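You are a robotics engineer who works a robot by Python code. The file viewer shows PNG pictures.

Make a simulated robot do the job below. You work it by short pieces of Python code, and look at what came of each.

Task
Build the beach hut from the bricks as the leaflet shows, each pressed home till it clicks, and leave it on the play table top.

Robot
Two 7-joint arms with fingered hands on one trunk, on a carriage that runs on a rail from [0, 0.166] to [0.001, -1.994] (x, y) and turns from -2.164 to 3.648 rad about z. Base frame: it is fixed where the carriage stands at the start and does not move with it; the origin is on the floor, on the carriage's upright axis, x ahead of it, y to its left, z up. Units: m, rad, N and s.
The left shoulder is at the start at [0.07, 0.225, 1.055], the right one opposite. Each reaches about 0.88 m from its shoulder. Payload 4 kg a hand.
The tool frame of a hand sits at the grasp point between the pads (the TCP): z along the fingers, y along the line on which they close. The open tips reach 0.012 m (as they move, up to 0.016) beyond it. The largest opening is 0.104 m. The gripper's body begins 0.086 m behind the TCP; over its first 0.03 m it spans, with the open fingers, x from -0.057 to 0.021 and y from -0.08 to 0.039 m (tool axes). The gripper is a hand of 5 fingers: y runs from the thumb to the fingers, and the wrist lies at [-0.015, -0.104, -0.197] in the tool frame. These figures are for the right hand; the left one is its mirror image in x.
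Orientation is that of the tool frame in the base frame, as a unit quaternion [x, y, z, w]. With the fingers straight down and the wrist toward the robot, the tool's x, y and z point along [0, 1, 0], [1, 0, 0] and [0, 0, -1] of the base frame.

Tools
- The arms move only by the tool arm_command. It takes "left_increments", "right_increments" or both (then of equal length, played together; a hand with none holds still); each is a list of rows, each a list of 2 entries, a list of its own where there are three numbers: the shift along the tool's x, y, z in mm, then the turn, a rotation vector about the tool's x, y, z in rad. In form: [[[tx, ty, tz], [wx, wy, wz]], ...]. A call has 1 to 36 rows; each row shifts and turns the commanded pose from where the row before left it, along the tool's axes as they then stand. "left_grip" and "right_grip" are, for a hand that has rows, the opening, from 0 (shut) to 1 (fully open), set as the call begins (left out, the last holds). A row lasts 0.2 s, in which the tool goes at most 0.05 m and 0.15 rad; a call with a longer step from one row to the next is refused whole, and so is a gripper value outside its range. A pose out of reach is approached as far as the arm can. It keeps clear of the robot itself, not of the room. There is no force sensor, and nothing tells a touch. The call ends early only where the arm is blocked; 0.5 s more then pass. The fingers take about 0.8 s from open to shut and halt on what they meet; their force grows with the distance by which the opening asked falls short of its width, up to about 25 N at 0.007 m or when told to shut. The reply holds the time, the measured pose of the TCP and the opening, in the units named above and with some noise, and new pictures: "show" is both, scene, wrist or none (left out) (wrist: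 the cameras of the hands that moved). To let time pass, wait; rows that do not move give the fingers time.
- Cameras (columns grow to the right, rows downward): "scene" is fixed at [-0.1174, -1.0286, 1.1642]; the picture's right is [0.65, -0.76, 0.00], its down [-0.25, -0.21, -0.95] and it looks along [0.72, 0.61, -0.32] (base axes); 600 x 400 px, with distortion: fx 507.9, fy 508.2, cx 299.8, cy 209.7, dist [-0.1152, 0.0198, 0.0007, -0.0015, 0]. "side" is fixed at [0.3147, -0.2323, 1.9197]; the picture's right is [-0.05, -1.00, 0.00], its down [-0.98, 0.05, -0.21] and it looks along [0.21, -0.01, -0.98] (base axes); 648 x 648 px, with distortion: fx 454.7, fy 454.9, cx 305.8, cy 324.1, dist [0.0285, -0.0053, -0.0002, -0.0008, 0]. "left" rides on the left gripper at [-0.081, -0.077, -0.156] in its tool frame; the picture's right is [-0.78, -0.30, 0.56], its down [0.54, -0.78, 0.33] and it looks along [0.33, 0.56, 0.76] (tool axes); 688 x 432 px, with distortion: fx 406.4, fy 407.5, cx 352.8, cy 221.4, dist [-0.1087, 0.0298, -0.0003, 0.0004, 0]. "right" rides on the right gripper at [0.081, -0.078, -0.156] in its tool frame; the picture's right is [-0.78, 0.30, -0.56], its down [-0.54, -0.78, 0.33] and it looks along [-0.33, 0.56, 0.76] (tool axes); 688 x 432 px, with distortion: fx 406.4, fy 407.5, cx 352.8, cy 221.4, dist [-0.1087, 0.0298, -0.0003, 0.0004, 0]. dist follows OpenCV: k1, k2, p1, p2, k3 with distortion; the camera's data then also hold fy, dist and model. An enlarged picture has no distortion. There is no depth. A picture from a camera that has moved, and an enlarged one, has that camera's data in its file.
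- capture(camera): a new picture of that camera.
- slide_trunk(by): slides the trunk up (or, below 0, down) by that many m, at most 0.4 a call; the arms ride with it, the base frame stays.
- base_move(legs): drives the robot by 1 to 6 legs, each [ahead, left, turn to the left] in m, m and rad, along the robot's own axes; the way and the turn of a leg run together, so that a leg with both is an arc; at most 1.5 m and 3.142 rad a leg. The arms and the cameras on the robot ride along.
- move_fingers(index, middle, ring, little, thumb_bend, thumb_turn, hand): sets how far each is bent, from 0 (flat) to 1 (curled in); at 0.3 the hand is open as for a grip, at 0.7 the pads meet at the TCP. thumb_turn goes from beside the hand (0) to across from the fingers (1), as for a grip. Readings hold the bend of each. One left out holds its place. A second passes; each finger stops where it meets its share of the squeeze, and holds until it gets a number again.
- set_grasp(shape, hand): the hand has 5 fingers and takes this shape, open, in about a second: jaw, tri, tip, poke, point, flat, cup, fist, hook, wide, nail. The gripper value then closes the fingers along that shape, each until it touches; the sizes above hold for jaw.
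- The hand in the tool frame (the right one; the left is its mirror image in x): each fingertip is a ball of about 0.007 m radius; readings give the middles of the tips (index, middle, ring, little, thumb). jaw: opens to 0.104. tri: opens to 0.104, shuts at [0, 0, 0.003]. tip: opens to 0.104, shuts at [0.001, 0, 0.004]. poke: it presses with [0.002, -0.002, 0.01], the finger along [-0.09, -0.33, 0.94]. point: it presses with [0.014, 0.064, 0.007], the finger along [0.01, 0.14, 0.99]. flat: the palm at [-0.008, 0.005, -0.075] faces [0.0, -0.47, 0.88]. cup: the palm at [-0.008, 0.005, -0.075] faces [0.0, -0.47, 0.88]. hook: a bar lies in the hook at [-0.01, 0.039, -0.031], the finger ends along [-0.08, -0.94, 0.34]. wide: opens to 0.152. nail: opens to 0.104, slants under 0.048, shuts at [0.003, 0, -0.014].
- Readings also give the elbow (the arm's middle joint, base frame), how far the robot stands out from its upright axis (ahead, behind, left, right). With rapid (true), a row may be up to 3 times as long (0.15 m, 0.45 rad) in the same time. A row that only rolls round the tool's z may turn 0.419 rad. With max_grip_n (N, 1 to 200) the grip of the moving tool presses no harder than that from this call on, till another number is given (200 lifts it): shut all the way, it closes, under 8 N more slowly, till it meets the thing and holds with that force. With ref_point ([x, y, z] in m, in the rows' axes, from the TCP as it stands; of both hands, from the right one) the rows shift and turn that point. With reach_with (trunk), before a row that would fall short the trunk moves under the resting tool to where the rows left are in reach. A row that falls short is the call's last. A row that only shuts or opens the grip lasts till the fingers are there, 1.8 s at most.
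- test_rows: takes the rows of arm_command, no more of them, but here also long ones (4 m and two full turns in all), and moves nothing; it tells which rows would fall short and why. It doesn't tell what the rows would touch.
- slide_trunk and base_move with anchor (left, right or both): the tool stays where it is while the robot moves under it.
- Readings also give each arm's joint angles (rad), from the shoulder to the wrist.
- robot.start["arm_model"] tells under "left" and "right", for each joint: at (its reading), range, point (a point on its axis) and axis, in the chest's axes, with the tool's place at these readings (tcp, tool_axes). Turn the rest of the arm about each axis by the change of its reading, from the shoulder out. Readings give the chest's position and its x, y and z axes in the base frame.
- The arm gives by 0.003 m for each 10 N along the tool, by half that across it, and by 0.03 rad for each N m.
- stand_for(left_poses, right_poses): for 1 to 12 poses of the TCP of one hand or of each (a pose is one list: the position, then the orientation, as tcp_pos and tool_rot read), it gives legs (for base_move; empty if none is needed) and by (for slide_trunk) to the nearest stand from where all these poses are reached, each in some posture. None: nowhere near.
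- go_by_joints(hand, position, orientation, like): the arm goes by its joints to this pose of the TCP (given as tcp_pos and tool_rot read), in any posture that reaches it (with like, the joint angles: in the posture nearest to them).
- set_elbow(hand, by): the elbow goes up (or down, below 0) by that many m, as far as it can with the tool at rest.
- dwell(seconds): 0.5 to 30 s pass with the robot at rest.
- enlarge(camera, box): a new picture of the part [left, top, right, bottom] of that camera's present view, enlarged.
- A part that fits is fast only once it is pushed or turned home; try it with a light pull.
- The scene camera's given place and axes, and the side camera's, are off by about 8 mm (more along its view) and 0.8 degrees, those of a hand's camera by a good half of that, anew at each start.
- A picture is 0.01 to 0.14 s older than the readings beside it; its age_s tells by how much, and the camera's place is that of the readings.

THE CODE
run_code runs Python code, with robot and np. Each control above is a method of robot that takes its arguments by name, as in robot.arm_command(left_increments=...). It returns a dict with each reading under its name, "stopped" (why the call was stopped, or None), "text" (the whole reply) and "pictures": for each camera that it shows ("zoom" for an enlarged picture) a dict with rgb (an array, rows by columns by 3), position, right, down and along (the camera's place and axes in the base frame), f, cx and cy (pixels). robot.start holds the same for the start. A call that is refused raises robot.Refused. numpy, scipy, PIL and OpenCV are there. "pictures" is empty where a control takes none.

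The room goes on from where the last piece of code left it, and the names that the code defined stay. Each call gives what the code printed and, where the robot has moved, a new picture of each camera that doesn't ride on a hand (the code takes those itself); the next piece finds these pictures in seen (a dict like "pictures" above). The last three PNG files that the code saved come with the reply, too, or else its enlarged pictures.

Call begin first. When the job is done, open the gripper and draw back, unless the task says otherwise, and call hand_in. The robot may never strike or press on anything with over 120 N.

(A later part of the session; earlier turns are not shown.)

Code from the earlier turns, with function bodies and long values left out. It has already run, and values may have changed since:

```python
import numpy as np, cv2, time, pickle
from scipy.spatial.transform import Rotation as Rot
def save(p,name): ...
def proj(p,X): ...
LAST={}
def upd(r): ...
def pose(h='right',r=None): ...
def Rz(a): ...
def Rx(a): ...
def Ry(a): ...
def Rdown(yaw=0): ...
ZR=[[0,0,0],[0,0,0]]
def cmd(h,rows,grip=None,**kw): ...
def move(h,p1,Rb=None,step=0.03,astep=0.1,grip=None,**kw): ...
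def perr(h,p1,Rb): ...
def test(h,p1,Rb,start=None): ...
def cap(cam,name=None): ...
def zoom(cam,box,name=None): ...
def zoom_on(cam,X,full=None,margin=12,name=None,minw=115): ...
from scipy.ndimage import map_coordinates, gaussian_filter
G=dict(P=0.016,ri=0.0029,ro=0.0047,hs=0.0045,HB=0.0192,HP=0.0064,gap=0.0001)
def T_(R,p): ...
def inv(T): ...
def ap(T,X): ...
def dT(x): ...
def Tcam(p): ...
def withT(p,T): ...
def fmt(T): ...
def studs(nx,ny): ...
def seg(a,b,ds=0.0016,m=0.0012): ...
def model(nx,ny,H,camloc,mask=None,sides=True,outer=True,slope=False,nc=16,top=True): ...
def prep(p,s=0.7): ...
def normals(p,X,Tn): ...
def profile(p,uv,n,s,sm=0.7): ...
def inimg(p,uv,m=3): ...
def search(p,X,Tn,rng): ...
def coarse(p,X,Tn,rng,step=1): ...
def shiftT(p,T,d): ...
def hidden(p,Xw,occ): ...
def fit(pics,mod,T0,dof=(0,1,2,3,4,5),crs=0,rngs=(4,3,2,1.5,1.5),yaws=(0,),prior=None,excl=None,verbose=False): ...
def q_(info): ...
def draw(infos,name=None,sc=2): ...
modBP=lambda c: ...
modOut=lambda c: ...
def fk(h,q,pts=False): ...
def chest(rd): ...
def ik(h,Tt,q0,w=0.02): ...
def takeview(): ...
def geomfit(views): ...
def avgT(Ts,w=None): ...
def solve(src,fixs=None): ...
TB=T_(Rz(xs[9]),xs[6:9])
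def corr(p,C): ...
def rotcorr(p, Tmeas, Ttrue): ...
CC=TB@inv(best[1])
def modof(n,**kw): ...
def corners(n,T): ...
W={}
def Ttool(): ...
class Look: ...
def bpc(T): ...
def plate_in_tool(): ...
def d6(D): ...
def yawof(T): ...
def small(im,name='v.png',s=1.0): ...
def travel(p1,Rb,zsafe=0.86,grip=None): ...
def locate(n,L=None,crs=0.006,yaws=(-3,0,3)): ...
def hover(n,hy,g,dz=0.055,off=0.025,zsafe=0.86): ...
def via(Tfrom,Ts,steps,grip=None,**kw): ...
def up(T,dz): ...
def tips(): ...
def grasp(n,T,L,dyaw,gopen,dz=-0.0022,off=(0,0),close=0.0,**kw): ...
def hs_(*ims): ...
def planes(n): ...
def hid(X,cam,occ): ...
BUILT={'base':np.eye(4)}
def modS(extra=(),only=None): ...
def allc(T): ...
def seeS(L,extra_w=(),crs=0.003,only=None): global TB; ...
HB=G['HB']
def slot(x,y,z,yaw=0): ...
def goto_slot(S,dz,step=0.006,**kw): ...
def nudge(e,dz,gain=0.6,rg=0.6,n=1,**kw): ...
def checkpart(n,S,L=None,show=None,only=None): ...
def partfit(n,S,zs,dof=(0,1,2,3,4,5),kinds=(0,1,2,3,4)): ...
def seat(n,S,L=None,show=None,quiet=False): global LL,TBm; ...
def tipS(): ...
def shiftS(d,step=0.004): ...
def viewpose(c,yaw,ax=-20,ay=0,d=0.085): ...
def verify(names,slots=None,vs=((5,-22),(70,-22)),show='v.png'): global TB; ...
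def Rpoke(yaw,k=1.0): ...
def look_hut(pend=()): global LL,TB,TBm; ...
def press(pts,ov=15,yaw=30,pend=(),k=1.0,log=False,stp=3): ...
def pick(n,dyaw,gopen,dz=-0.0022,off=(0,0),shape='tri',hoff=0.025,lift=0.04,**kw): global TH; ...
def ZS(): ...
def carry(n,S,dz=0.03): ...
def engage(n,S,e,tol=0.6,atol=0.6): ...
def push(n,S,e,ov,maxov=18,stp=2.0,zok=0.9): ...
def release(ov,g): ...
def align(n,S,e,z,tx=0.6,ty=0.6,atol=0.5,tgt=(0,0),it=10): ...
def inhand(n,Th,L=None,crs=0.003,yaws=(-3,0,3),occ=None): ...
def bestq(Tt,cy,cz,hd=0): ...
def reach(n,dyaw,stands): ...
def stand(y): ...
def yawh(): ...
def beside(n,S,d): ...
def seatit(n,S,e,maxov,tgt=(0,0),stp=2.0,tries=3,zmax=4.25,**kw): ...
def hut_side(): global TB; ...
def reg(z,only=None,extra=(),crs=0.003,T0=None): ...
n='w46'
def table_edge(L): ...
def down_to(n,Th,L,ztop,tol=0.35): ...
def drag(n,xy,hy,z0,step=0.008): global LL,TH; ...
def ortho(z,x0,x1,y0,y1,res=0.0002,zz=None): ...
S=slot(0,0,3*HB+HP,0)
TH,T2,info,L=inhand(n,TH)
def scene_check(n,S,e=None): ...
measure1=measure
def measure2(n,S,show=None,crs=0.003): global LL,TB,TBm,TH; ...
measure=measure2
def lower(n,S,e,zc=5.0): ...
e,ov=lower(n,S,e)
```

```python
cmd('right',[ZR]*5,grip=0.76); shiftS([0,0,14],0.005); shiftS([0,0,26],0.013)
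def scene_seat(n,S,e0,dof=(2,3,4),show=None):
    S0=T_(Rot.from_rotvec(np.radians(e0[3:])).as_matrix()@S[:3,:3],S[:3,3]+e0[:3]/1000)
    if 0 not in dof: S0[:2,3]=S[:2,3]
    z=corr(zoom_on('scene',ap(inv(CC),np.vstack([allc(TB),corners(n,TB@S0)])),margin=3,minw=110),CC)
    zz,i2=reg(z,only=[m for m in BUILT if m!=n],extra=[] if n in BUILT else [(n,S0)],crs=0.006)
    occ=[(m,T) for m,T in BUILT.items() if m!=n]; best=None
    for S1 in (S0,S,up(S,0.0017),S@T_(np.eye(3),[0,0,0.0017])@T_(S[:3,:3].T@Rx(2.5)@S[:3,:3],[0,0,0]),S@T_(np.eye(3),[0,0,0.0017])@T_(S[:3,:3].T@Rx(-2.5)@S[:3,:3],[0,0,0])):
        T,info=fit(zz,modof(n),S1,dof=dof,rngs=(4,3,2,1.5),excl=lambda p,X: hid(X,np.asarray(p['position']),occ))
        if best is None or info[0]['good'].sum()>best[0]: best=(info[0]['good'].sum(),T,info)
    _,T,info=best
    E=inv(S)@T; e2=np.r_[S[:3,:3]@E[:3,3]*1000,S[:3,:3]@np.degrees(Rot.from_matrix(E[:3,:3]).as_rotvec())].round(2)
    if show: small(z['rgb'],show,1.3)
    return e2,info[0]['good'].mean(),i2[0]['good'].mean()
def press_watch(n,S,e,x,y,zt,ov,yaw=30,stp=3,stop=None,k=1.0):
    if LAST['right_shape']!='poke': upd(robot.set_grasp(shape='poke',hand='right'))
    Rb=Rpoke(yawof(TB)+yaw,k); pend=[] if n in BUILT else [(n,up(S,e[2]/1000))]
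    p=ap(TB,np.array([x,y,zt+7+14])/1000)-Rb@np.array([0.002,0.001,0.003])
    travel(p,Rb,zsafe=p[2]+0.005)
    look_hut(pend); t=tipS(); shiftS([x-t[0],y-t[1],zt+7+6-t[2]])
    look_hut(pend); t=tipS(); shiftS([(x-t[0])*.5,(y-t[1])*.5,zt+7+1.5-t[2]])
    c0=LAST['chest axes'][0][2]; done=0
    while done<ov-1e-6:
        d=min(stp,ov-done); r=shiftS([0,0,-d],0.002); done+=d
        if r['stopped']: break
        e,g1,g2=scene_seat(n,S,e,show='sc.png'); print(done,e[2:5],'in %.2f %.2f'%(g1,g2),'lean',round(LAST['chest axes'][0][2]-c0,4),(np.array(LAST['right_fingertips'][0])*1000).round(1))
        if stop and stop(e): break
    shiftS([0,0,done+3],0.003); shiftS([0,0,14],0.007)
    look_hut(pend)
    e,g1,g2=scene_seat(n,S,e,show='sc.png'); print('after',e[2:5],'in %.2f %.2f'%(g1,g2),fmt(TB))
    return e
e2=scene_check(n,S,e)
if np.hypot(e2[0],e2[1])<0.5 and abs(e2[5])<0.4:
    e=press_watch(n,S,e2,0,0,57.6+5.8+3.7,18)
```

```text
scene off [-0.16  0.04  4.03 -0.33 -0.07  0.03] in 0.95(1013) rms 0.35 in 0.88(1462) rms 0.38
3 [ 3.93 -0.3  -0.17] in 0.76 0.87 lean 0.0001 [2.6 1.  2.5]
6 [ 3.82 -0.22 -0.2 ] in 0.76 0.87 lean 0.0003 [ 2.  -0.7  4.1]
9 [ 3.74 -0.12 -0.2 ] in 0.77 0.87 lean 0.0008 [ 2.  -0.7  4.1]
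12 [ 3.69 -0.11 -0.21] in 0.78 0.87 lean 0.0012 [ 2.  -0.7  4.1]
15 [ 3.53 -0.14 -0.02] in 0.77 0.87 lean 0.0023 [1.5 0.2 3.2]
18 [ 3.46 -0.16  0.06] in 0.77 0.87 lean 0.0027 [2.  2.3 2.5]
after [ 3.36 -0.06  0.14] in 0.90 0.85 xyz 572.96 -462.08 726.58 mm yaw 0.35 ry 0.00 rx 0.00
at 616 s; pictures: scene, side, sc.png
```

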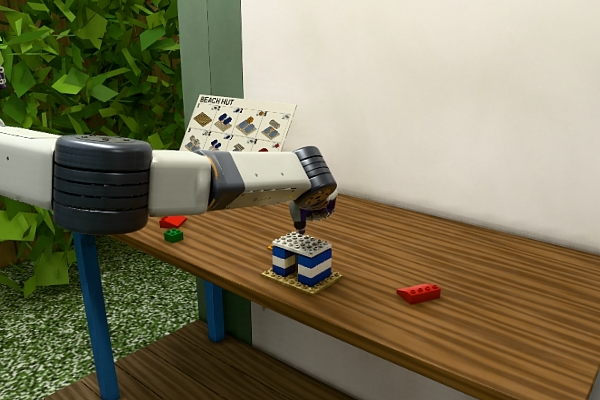

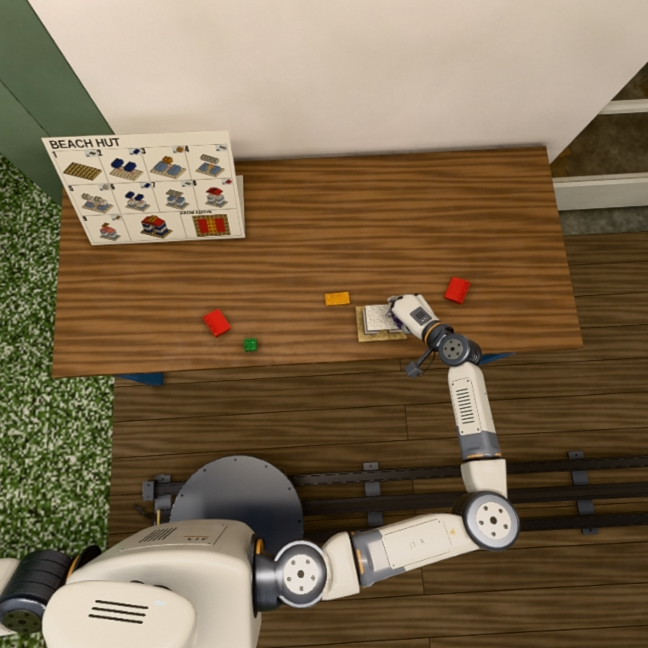

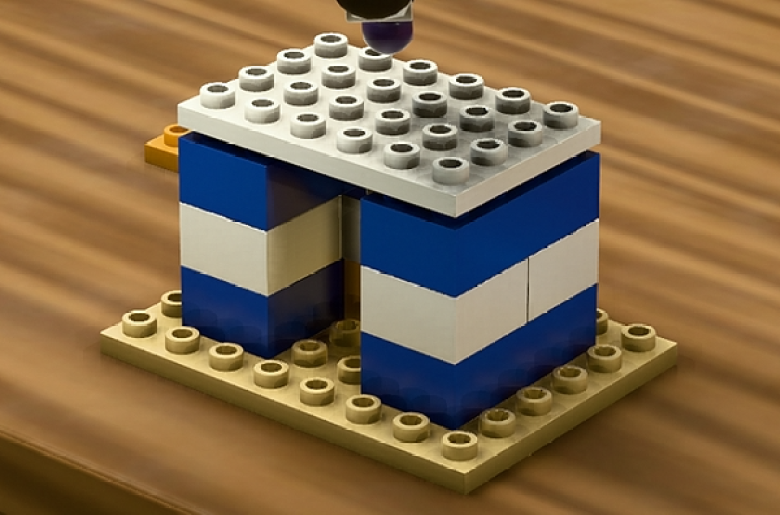

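```python
e=press_watch(n,S,e,-1,-32,57.6+5.8+3.3,21,stop=lambda e: e[2]<2.4)
```

```text
3 [ 3.32 -0.03  0.09] in 0.77 0.86 lean 0.0 [2.2 0.1 2.9]
6 [ 3.33 -0.03  0.08] in 0.78 0.86 lean 0.0004 [ 2.1 -0.6  2.6]
9 [ 3.33 -0.02  0.09] in 0.77 0.86 lean 0.0013 [ 1.7 -0.6  2.8]
12 [ 3.33 -0.01  0.08] in 0.77 0.86 lean 0.0018 [ 1.7 -0.6  2.8]
15 [3.27 0.1  0.09] in 0.77 0.86 lean 0.0022 [ 1.7 -0.6  2.8]
18 [2.68 1.71 1.59] in 0.77 0.85 lean 0.0026 [ 1.7 -0.6  2.8]
21 [2.64 1.73 1.62] in 0.78 0.86 lean 0.0032 [2.  1.  2.8]
after [2.67 1.77 1.64] in 0.88 0.85 xyz 575.39 -460.79 726.58 mm yaw 0.80 ry 0.00 rx 0.00
at 626 s; pictures: scene, side, sc.png
```

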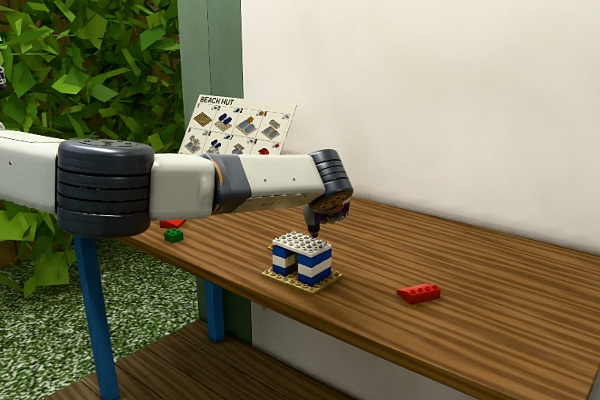

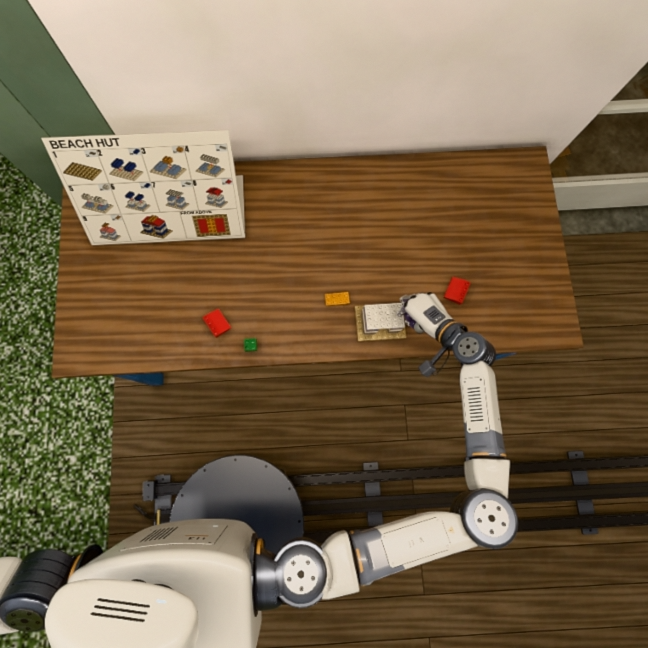

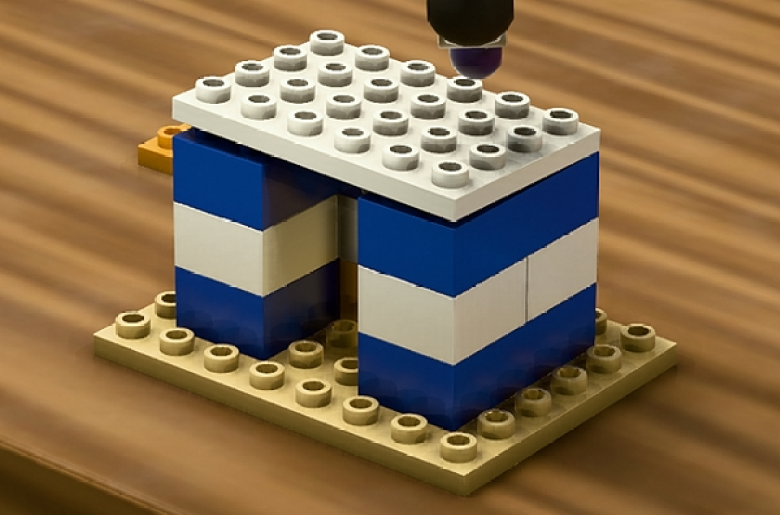

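```python
def topz(e,x,y,z0): return z0+e[2]+np.radians(e[3])*y-np.radians(e[4])*x
def cornersz(e,a,b): return [round(topz(e,x,y,0),1) for x,y in((-a,b),(-a,-b),(a,-b),(a,b))]
e=press_watch(n,S,e,-16,-16,topz(e,-16,-16,63.4),19,stop=lambda e: e[2]<2.0); print(cornersz(e,32,48))
```

```text
3 [2.68 1.7  1.6 ] in 0.75 0.86 lean 0.0004 [1.5 0.1 3.5]
6 [2.68 1.69 1.59] in 0.73 0.86 lean 0.0006 [1.5 0.1 3.5]
9 [2.67 1.68 1.57] in 0.74 0.86 lean 0.001 [ 2.4 -1.1  3.3]
12 [2.63 1.66 1.46] in 0.76 0.87 lean 0.0021 [1.6 1.2 3.2]
15 [2.22 1.66 0.35] in 0.76 0.87 lean 0.0027 [1.6 1.2 3.2]
18 [ 1.8   1.8  -0.41] in 0.74 0.85 lean 0.0028 [1.6 1.2 3.2]
after [ 1.8   1.87 -0.4 ] in 0.89 0.84 xyz 575.32 -459.33 726.58 mm yaw 0.74 ry 0.00 rx 0.00
[np.float64(3.1), np.float64(0.0), np.float64(0.5), np.float64(3.6)]
at 636 s; pictures: scene, side, sc.png
```

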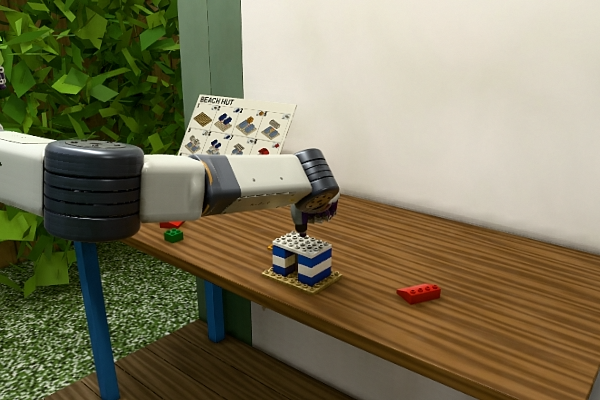

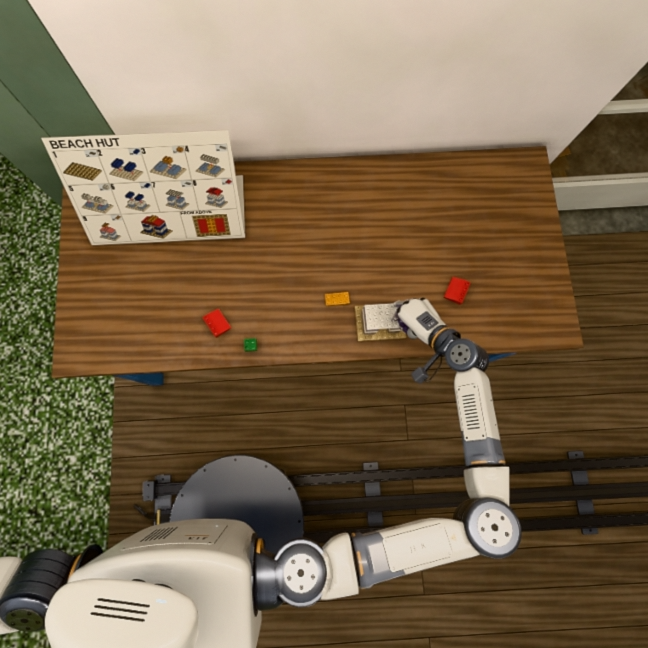

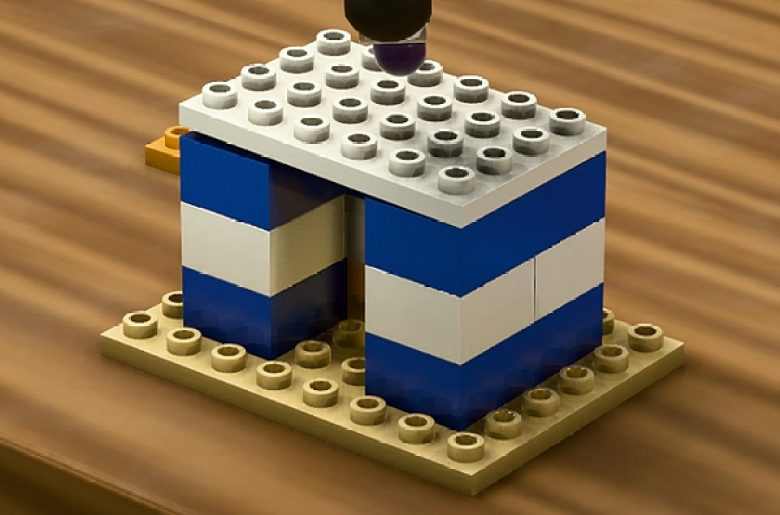

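```python
def cornersz(e,a,b): return [round(float(topz(e,x,y,0)),2) for x,y in((-a,b),(-a,-b),(a,-b),(a,b))]
e=press_watch(n,S,e,-1,18,topz(e,0,18,63.4),22,stop=lambda e: e[2]<0.5); print(cornersz(e,32,48))
```

```text
3 [ 1.81  1.9  -0.43] in 0.84 0.85 lean 0.0003 [2.2 0.9 2.9]
6 [ 1.83  1.9  -0.44] in 0.84 0.85 lean 0.001 [2.2 0.9 2.9]
9 [ 1.82  1.89 -0.43] in 0.84 0.85 lean 0.0015 [2.3 1.  3.7]
12 [ 1.81  1.87 -0.42] in 0.84 0.85 lean 0.002 [2.3 1.  3.7]
15 [ 1.76  1.8  -0.39] in 0.84 0.85 lean 0.0022 [ 2.4 -0.1  2.9]
18 [ 0.65 -0.24  0.12] in 0.83 0.85 lean 0.002 [ 2.4 -0.1  2.9]
21 [ 0.75 -0.27  0.13] in 0.84 0.82 lean 0.0034 [1.5 1.  2.5]
22 [ 0.73 -0.27  0.13] in 0.84 0.83 lean 0.0036 [1.5 1.  2.5]
after [ 0.64 -0.31  0.05] in 0.90 0.84 xyz 574.82 -460.28 726.58 mm yaw 0.75 ry 0.00 rx 0.00
[0.41, 0.93, 0.87, 0.35]
at 647 s; pictures: scene, side, sc.png
```

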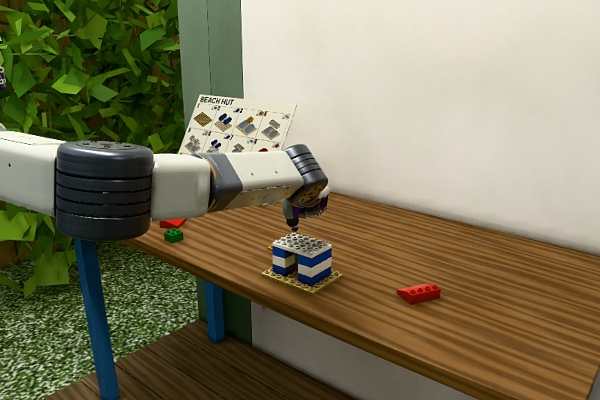

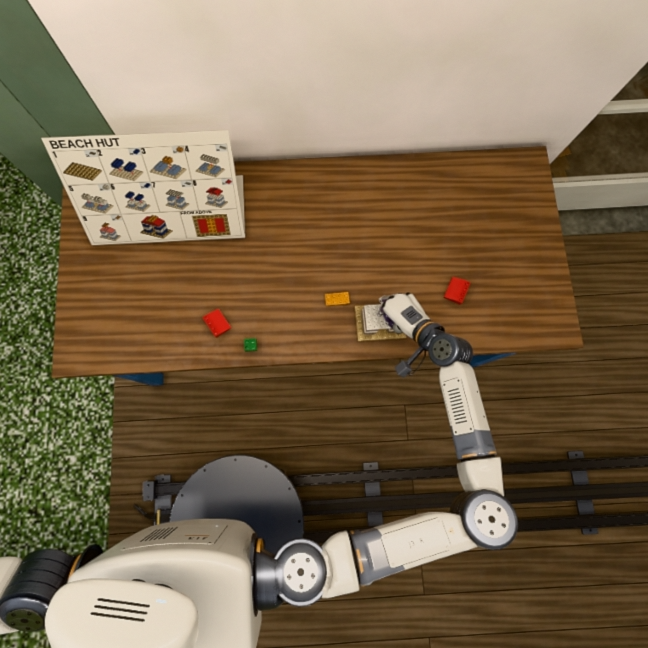

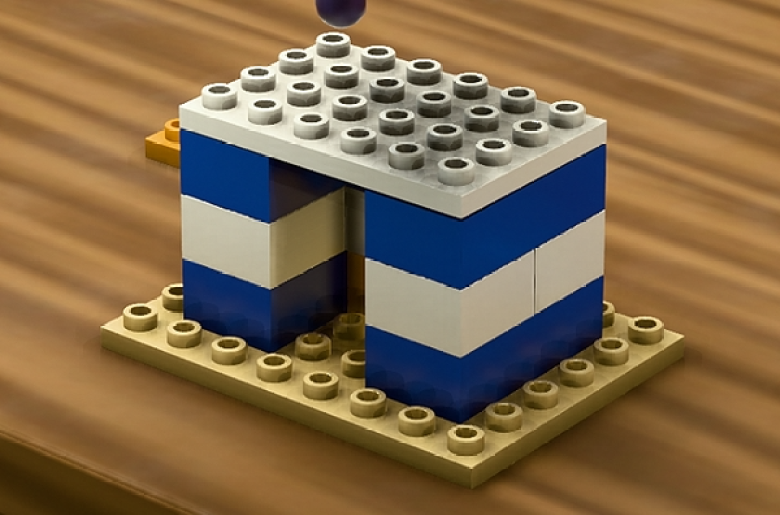

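```python
e=press_watch(n,S,e,-1,-16,topz(e,0,-16,63.4),21,stp=3.5); print(cornersz(e,32,48))
```

```text
3.5 [ 0.66 -0.31 -0.06] in 0.75 0.85 lean 0.0001 [2.9 1.4 3.3]
7.0 [ 0.65 -0.3  -0.06] in 0.75 0.86 lean 0.0009 [1.9 0.8 3.2]
10.5 [ 0.64 -0.29 -0.05] in 0.75 0.86 lean 0.0015 [ 2.4 -0.3  3.4]
14.0 [ 0.65 -0.3  -0.06] in 0.77 0.86 lean 0.002 [ 2.4 -0.3  3.4]
17.5 [ 0.63 -0.3  -0.04] in 0.77 0.86 lean 0.0028 [ 2.4 -0.3  3.4]
21.0 [ 0.63 -0.28 -0.04] in 0.78 0.86 lean 0.0032 [ 2.4 -0.3  3.4]
after [ 0.59 -0.27  0.01] in 0.86 0.84 xyz 570.27 -463.47 726.58 mm yaw 0.06 ry 0.00 rx 0.00
[0.37, 0.82, 0.81, 0.36]
at 657 s; pictures: scene, side, sc.png
```

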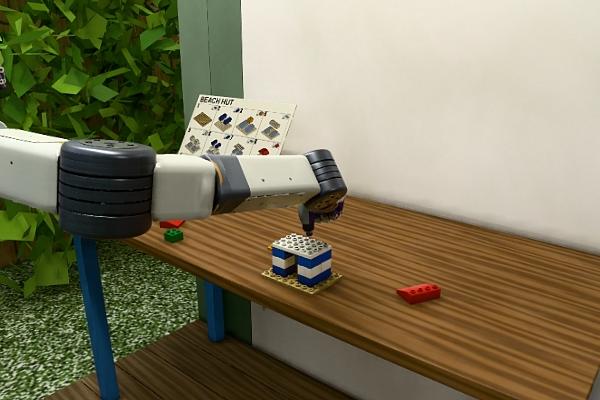

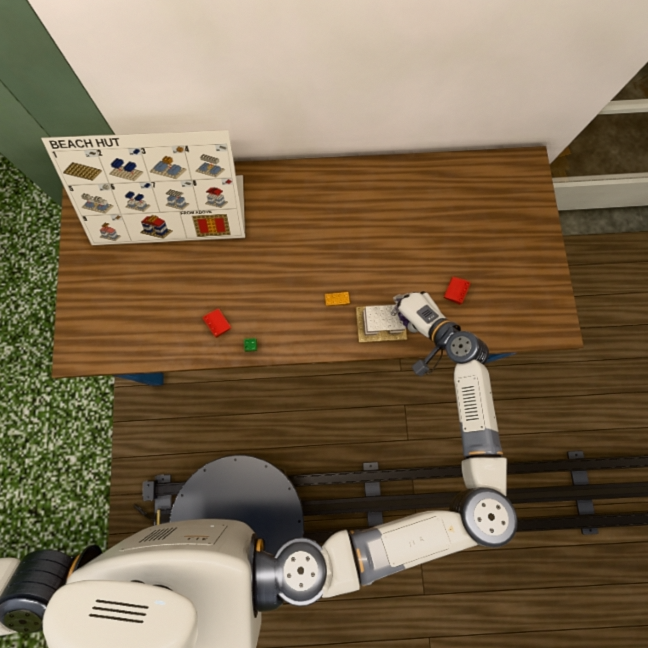

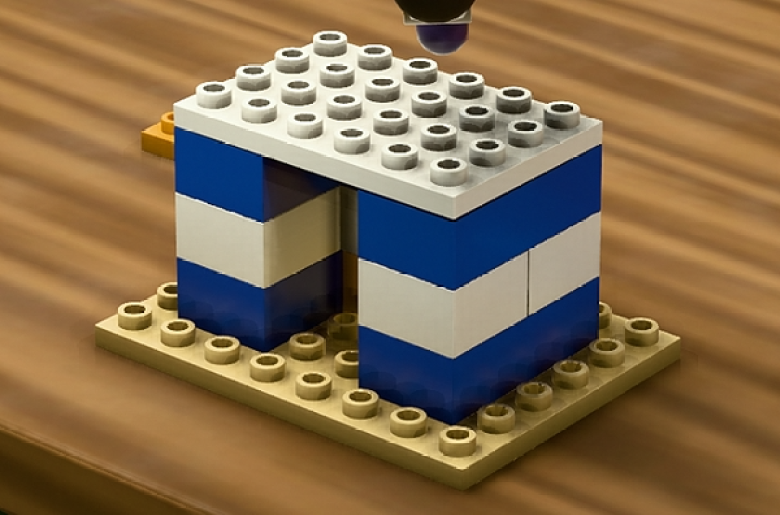

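```python
def faceprof(z,a,b,z0=-0.003,z1=0.07,res=0.00005,nn=30):
    hh=np.arange(z0,z1,res); s=np.linspace(0,1,nn); P=np.array(a)[None]*(1-s[:,None])+np.array(b)[None]*s[:,None]
    X=np.array([[p[0],p[1],h] for h in hh for p in P]); uv=proj(z,X)
    im=np.stack([map_coordinates(z['rgb'][...,c].astype(float),[uv[:,1],uv[:,0]],order=1) for c in range(3)],-1).reshape(len(hh),nn,3).mean(1)
    return hh*1000,im
def edges(hh,im,want,w=1.2):
    g=np.linalg.norm(np.gradient(gaussian_filter(im,(2,0)),axis=0),axis=1); out=[]
    for h in want:
        m=np.abs(hh-h)<w; out.append(round(float(hh[m][g[m].argmax()]),2))
    return out
def sideview(yaw,ax,ay,c,d=0.10):
    p,Rb=viewpose(ap(TB,c),yaw,ax,ay,d); travel(p,Rb,zsafe=p[2]); L=Look()
    z=L.z(allc(TB),margin=6); zz,i2=reg(z,only=[m for m in BUILT if m!=n]); print('cam in hut',(np.array(zz['position'])*1000).round(),q_(i2))
    return L,zz,i2[0]['T']
BUILT[n]=up(S,0.0005)
stand(-0.2)
ims=[]
for (yaw,ax,ay),faces in [((95,-25,0),[((-0.028,-0.0478),(-0.006,-0.0478)),((0.006,-0.0478),(0.028,-0.0478))]),((25,-32,0),[((-0.0318,-0.044),(-0.0318,-0.02)),((-0.0318,0.02),(-0.0318,0.044))]),((-20,-10,-25),[((-0.028,0.0478),(-0.006,0.0478)),((0.006,0.0478),(0.028,0.0478))])]:
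    try: L,zz,T=sideview(yaw,ax,ay,[0,0,0.04])
    except RuntimeError as ex: print('skip',str(ex)[:100]); continue
    for a,b in faces:
        z=L.z(ap(T,[[*a,0.018],[*b,0.018],[*a,0.066],[*b,0.066]]),margin=6); z=withT(z,inv(T)@Tcam(z))
        hh,im=faceprof(z,a,b); print(a,b,edges(hh,im,[19.2,38.4,57.8,64]))
    e3,i3=partfit(n,S,[zz],(2,3,4)); print('fit',e3[2:5],q_(i3)); ims.append(zz['rgb'])
small(hs_(*ims),s=0.75)
```

```text
stand [-0.0027, -0.1998, 0.005] [0.5747, -0.6858, 0.8184]
cam in hut [ -28. -197.  242.] in 0.92(992) rms 0.34
(-0.028, -0.0478) (-0.006, -0.0478) [19.2, 38.3, 57.85, 63.8]
(0.006, -0.0478) (0.028, -0.0478) [19.3, 38.35, 57.75, 63.65]
fit [0.53 0.19 0.22] in 0.92(928) rms 0.32
cam in hut [-216.  -51.  229.] in 0.88(1443) rms 0.36
(-0.0318, -0.044) (-0.0318, -0.02) [19.2, 38.4, 57.95, 63.85]
(-0.0318, 0.02) (-0.0318, 0.044) [19.3, 38.5, 57.8, 63.65]
fit [ 0.57 -0.19 -0.37] in 0.87(929) rms 0.36
cam in hut [-68. 185. 241.] in 0.90(1288) rms 0.31
(-0.028, 0.0478) (-0.006, 0.0478) [19.45, 38.45, 57.7, 63.6]
(0.006, 0.0478) (0.028, 0.0478) [19.6, 38.6, 57.7, 63.6]
fit [ 0.56 -0.54 -0.01] in 0.94(1005) rms 0.31
at 667 s; pictures: scene, side, v.png
```

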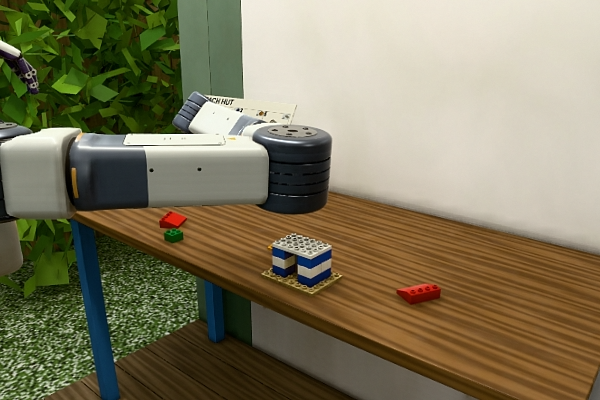

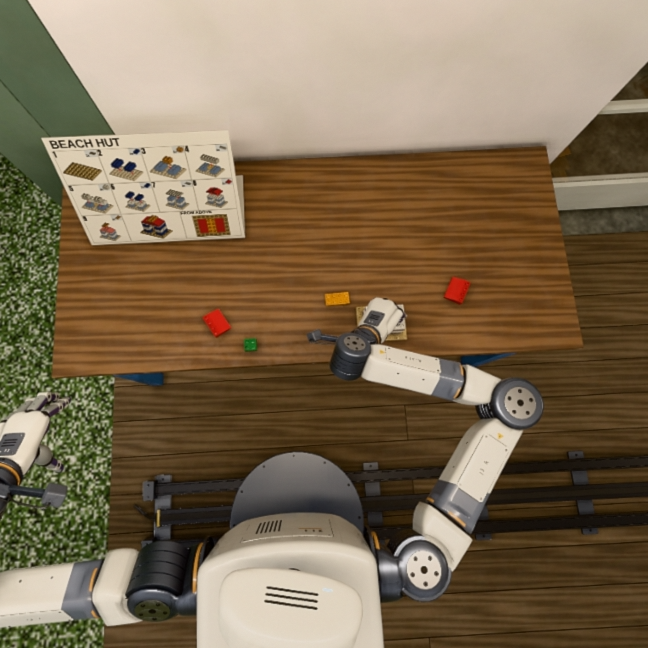

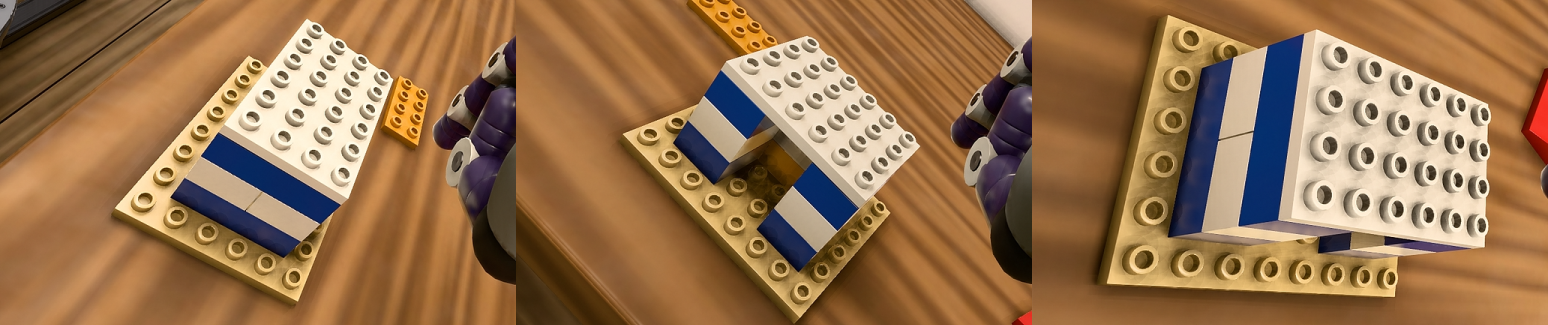

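```python
del BUILT[n]
travel(pose()[0]+[0,0,0.02],pose()[1],zsafe=0.8)
p,Rb=viewpose(ap(TB,[0,0,0.064]),20,0,0,0.09); travel(p,Rb,zsafe=0.87)
e=press_watch(n,S,e,-1,-31,topz(e,0,-31,63.4),20,stp=4); print(cornersz(e,32,48))
```

```text
4 [-0.33 -0.82  0.42] in 0.20 0.40 lean 0.0003 [ 1.7 -0.2  2.2]
8 [-0.63 -1.95  1.68] in 0.20 0.42 lean 0.0011 [ 1.7 -0.2  2.2]
12 [-0.87 -2.38  2.07] in 0.20 0.39 lean 0.0018 [ 1.7 -0.2  2.2]
16 [-1.07 -2.93  2.85] in 0.23 0.40 lean 0.0025 [ 1.7 -0.2  2.2]
20 [-1.17 -3.33  3.2 ] in 0.21 0.39 lean 0.0033 [ 1.7 -0.2  2.2]
after [-1.22 -2.97  2.9 ] in 0.21 0.40 xyz 572.17 -461.13 726.58 mm yaw 0.25 ry 0.00 rx 0.00
[-2.09, 2.89, -0.35, -5.33]
at 679 s; pictures: scene, side, sc.png
```

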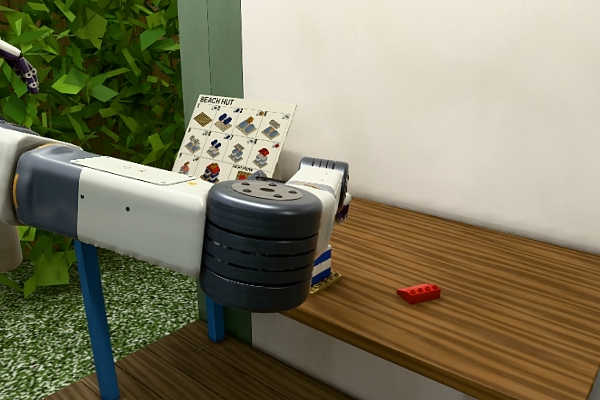

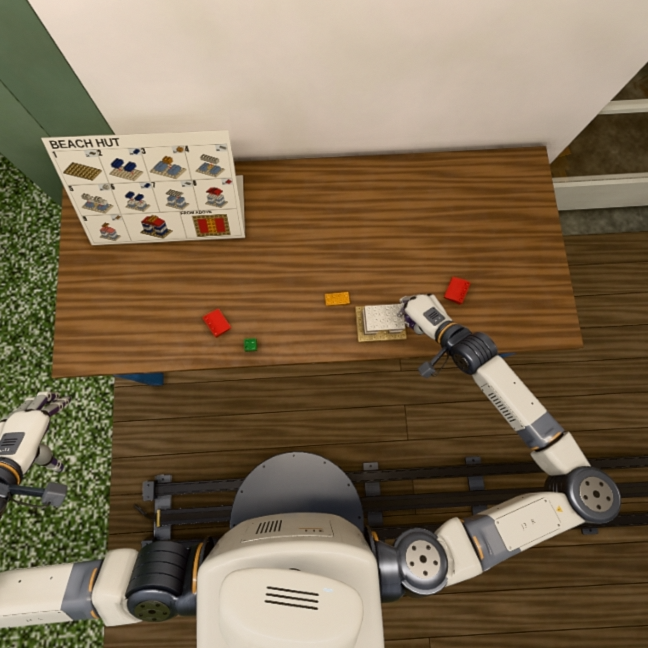

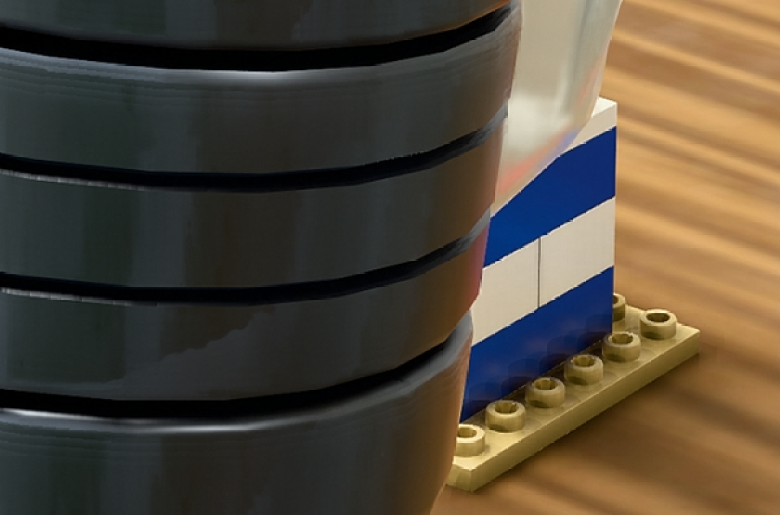

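```python
travel([0.58,-0.52,0.87],Rdown(20),zsafe=0.87); stand(0.0)
e,g1,g2=scene_seat(n,S,np.array([0,0,0.5,0,0,0]),show='sc.png'); print(e,g1,g2,cornersz(e,32,48))
z=corr(zoom_on('scene',ap(inv(CC),allc(TB)),margin=3,minw=100),CC); zz,i2=reg(z,extra=[(n,S)])
for a,b in [((-0.028,-0.0478),(-0.006,-0.0478)),((0.006,-0.0478),(0.028,-0.0478)),((-0.0318,-0.044),(-0.0318,-0.02)),((-0.0318,0.02),(-0.0318,0.044))]:
    hh,im=faceprof(zz,a,b); print(a,b,edges(hh,im,[19.2,38.4,57.8,64]))
```

```text
stand [0.0034, 0.0014, -0.001] [0.578, -0.3209, 0.8691]
[0.01 0.   0.12 0.04 0.41 0.  ] 0.9010270774976658 0.8124618204031765 [0.38, 0.32, -0.14, -0.08]
(-0.028, -0.0478) (-0.006, -0.0478) [19.35, 38.45, 57.8, 63.7]
(0.006, -0.0478) (0.028, -0.0478) [19.5, 38.55, 57.7, 63.65]
(-0.0318, -0.044) (-0.0318, -0.02) [19.35, 38.35, 57.85, 63.75]
(-0.0318, 0.02) (-0.0318, 0.044) [19.4, 38.45, 57.85, 63.75]
at 683 s; pictures: scene, side, sc.png
```

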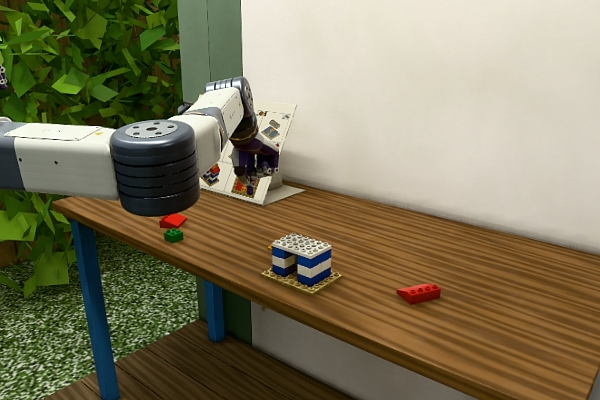

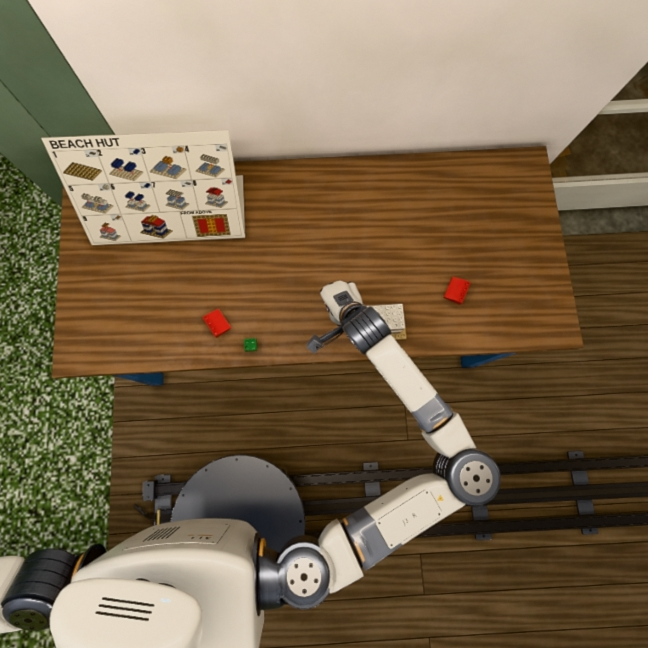

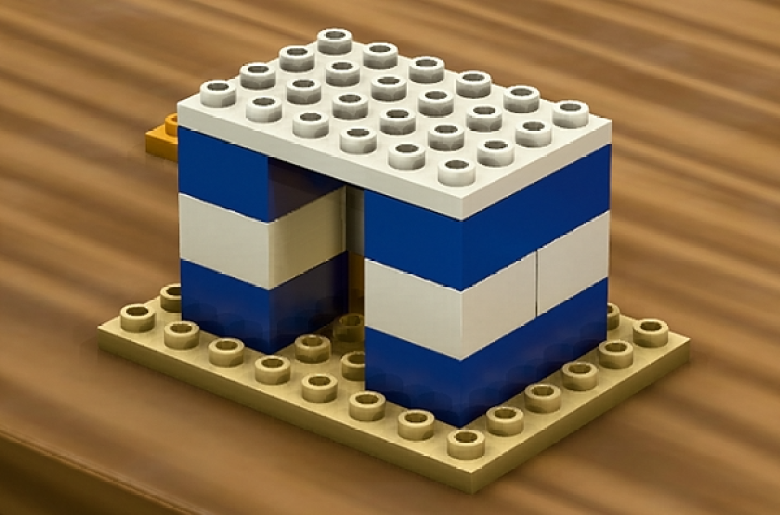

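```python
G['HP']=HP=0.006; ZT=TB[2,3]-HP
BUILT[n]=slot(0,0,3*HB+HP+0.0001,0)
n='redB'; S=slot(0,-0.024,4*HB+HP+0.0001,-90)
upd(robot.set_grasp(shape='tri',hand='right'))
hover(n,yawof(W[n])+90,0.9,dz=0.06,off=0.03,zsafe=0.86)
T,info,L=locate(n); W[n]=T
z=info[0]['p']
for lip in (0.0028,0.0032,0.0036,0.004,0.0044,0.0048,0.0052):
    G['lip']=lip; T_2,i2=fit(z,modof(n),T,prior=[0,0,0,2,2,0],rngs=(3,2,1.5)); print(lip,q_(i2),fmt(T_2))
G['lip']=0.0034
small(hs_(draw(info,sc=1),L.full['rgb']))
```

```text
redB xyz 594.52 -24.40 738.94 mm yaw -58.47 ry 0.08 rx -0.12 in 0.74(262) rms 0.31
0.0028 in 0.75(266) rms 0.31 xyz 594.52 -24.40 738.93 mm yaw -58.46 ry 0.09 rx -0.13
0.0032 in 0.74(262) rms 0.30 xyz 594.52 -24.40 738.93 mm yaw -58.47 ry 0.09 rx -0.13
0.0036 in 0.74(262) rms 0.31 xyz 594.52 -24.40 738.93 mm yaw -58.46 ry 0.08 rx -0.13
0.004 in 0.73(261) rms 0.31 xyz 594.52 -24.40 738.93 mm yaw -58.46 ry 0.08 rx -0.13
0.0044 in 0.73(261) rms 0.31 xyz 594.52 -24.40 738.93 mm yaw -58.46 ry 0.08 rx -0.14
0.0048 in 0.73(261) rms 0.31 xyz 594.52 -24.40 738.94 mm yaw -58.46 ry 0.07 rx -0.13
0.0052 in 0.86(307) rms 0.34 xyz 594.51 -24.47 739.49 mm yaw -58.43 ry -1.18 rx -0.13
at 687 s; pictures: scene, side, v.png
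```

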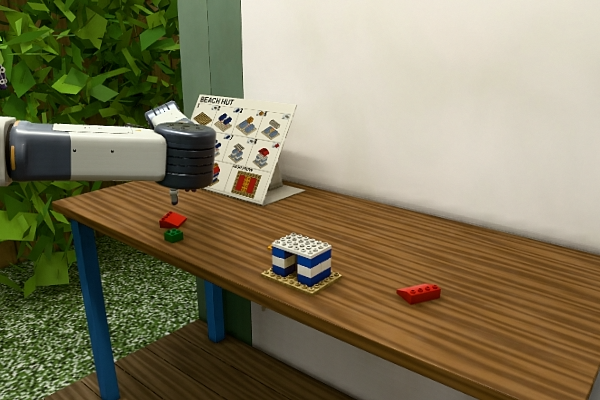

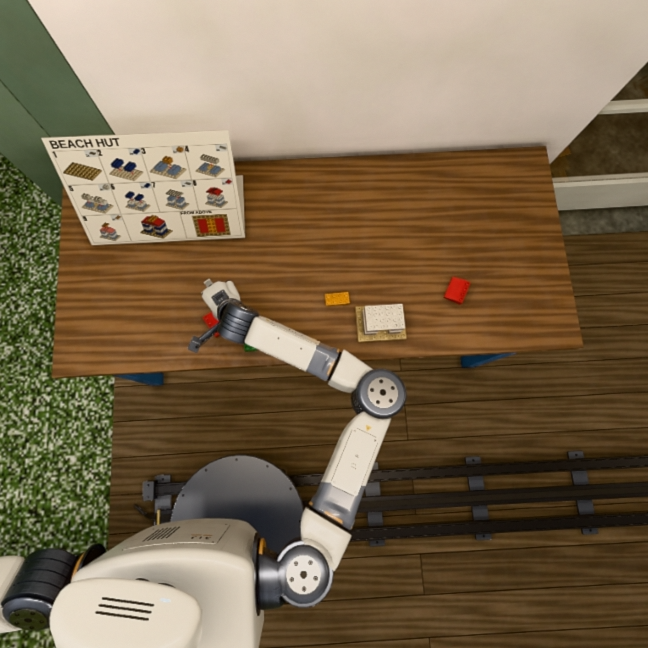

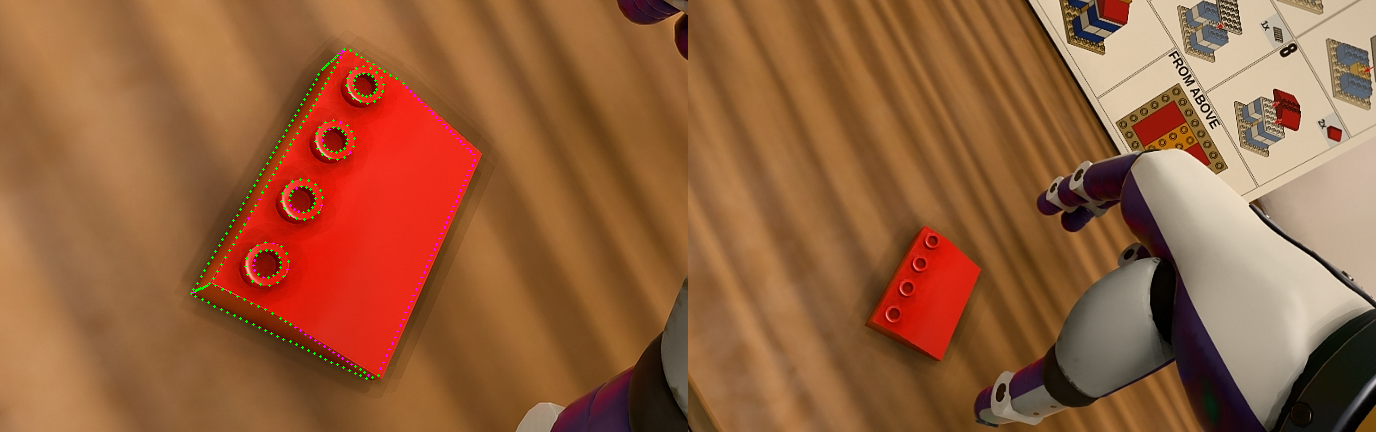

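```python
best=None
for lip in (0.0052,0.0056,0.006,0.0064,0.0068,0.0072):
    G['lip']=lip; T_2,i2=fit(z,modof(n),T,prior=[0,0,0,2,2,0],rngs=(3,2,1.5)); print(lip,q_(i2),fmt(T_2))
    sc=i2[0]['good'].sum()-20*abs(Rot.from_matrix(T_2[:3,:3]).as_euler('ZYX',degrees=True)[1])
    if best is None or sc>best[0]: best=(sc,lip)
G['lip']=best[1]; print(best)
measure=measure1
pick(n,90,0.78,dz=-0.0055,off=(-0.004,0),hoff=0.03,lift=0.05,max_grip_n=200)
travel([0.58,-0.2,0.87],Rdown(10),zsafe=0.87)
e=carry(n,S)
```

```text
0.0052 in 0.86(307) rms 0.34 xyz 594.51 -24.47 739.49 mm yaw -58.43 ry -1.18 rx -0.13
0.0056 in 0.85(302) rms 0.37 xyz 594.49 -24.45 739.45 mm yaw -58.39 ry -0.98 rx -0.16
0.006 in 0.87(310) rms 0.40 xyz 594.34 -24.40 739.75 mm yaw -58.40 ry -0.53 rx -0.12
0.0064 in 0.91(321) rms 0.35 xyz 594.34 -24.39 739.64 mm yaw -58.43 ry -0.26 rx -0.09
0.0068 in 0.93(328) rms 0.30 xyz 594.41 -24.39 739.34 mm yaw -58.44 ry -0.13 rx -0.10
0.0072 in 0.94(331) rms 0.27 xyz 594.49 -24.40 739.04 mm yaw -58.46 ry 0.02 rx -0.13
(np.float64(330.5222090704359), 0.0072)
redB xyz 595.44 -24.54 739.24 mm yaw -58.49 ry -0.01 rx -0.17 in 0.96(340) rms 0.27
before closing [ 0.18  0.37  0.15  0.05  0.19 -0.07] in 0.86(306) rms 0.28
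lifted xyz 594.08 -23.92 789.27 mm yaw -58.82 ry -0.56 rx 0.07 [ 0.66 -0.82 -0.49 -0.07 -0.36  0.39] in 0.78(276) rms 0.30 0.0517 [[9.1, 34.2, 4.8], [-8.6, 34.0, 4.2], [0.7, -37.5, 3.8]]
hand yaw 0.7
off [-0.92  1.31 27.97  0.49 -0.4  -0.32] hand [-3.4 -1.1 -6.1] hut [ 573. -460.  727.] 0.3 in 0.79 0.86
at 700 s; pictures: scene, side, v.png
```

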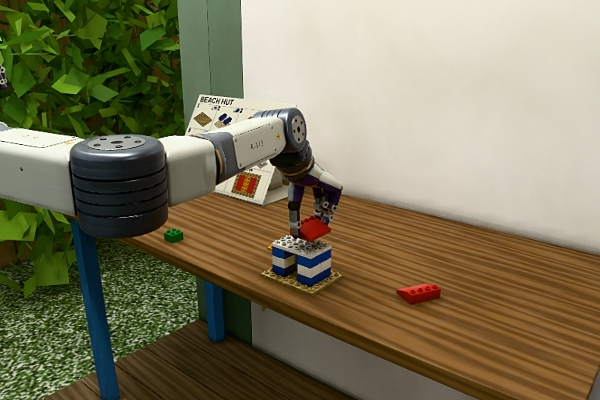

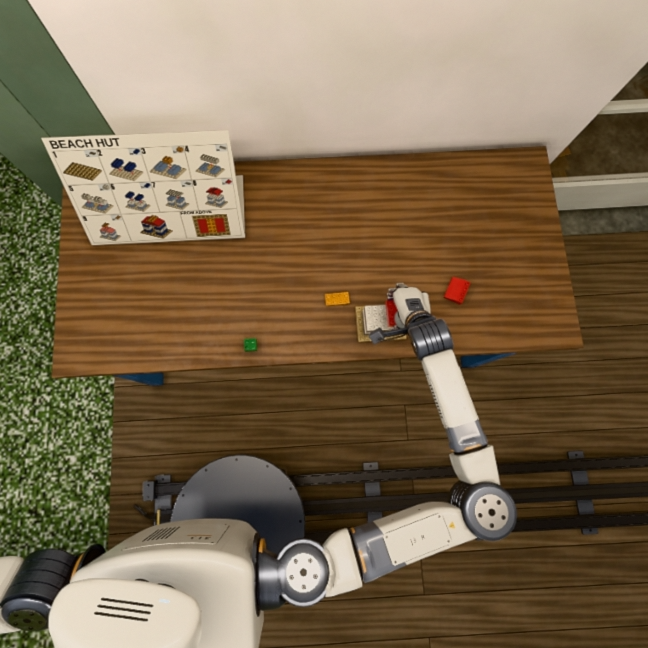

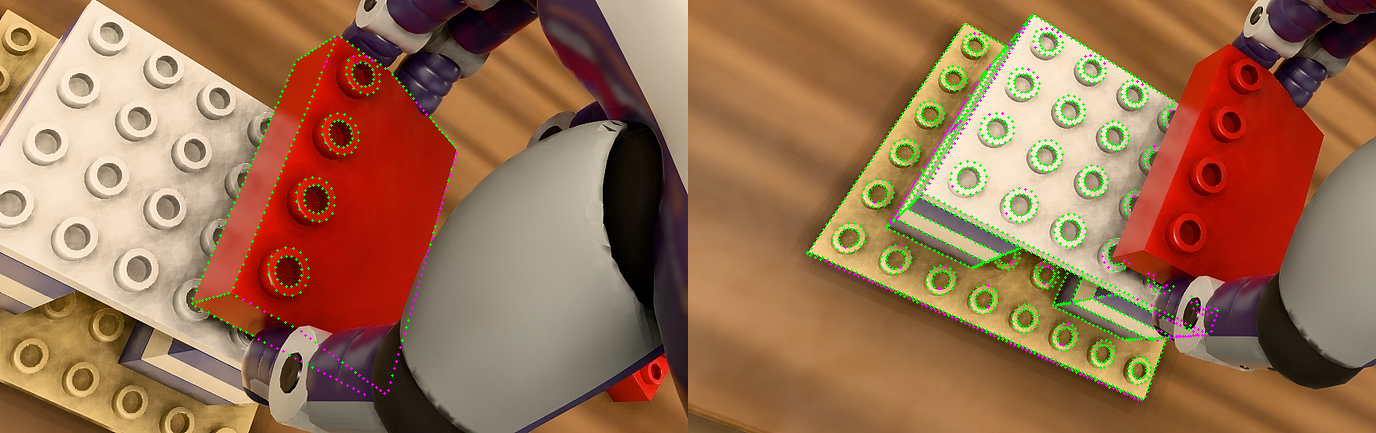

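```python
measure=measure2
goto_slot(S,0.011); e=measure(n,S)
e,ov=seatit(n,S,e,22,stp=2.5,zmax=3.95)
```

```text
off2 [-0.16 -1.27  9.8  -0.02  0.06  0.25] hand [-3.6 -1.  -5.8] in 0.75 0.60 hut 0.86 0.83 lean -0.0002
off2 [ 0.41 -0.    6.3  -0.14  0.14  0.27] hand [-3.5 -1.1 -6.1] in 0.78 0.62 hut 0.86 0.84 lean 0.0
off2 [-0.05  0.69  4.81  0.79  0.36  0.14] hand [-3.8 -1.1 -5.7] in 0.76 0.56 hut 0.86 0.83 lean 0.0
off2 [-0.67  0.04  4.26  0.01  0.24  0.24] hand [-3.8 -1.1 -5.8] in 0.78 0.61 hut 0.87 0.83 lean 0.0001
off2 [-0.01 -0.21  3.94 -0.1   0.22 -0.04] hand [-3.8 -1.1 -5.9] in 0.75 0.61 hut 0.86 0.85 lean 0.0001
off2 [ 0.   -0.09  3.6  -0.45  0.17 -0.08] hand [-3.7 -1.1 -6.1] in 0.77 0.63 hut 0.86 0.85 lean 0.0006
   ov 3.7 lean 0.0006
off2 [ 0.04 -0.05  3.53 -0.56  0.25 -0.11] hand [-3.8 -1.1 -6.3] in 0.79 0.62 hut 0.87 0.84 lean 0.0013
   ov 6.1 lean 0.0013
off2 [ 0.03 -0.01  3.43 -0.79  0.13 -0.08] hand [-3.9 -1.1 -6.5] in 0.75 0.61 hut 0.87 0.83 lean 0.0015
   ov 8.5 lean 0.0015
off2 [-0.    0.    3.32 -0.84  0.11 -0.1 ] hand [-4.  -1.3 -6.8] in 0.78 0.60 hut 0.87 0.83 lean 0.0019
   ov 10.9 lean 0.0019
off2 [-0.09  0.03  3.27 -0.92  0.04 -0.1 ] hand [-3.8 -1.5 -7. ] in 0.77 0.59 hut 0.86 0.83 lean 0.0024
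   ov 13.3 lean 0.0024
off2 [-0.11  0.12  3.17 -1.   -0.03 -0.13] hand [-3.9 -1.6 -7.4] in 0.79 0.63 hut 0.87 0.83 lean 0.0026
   ov 15.7 lean 0.0026
off2 [-0.34  1.2   2.14 -3.57 -0.35 -0.12] hand [-3.2 -2.  -8. ] in 0.74 0.50 hut 0.86 0.81 lean 0.0027
   ov 17.2 lean 0.0027
at 707 s; pictures: scene, side, v.png
```

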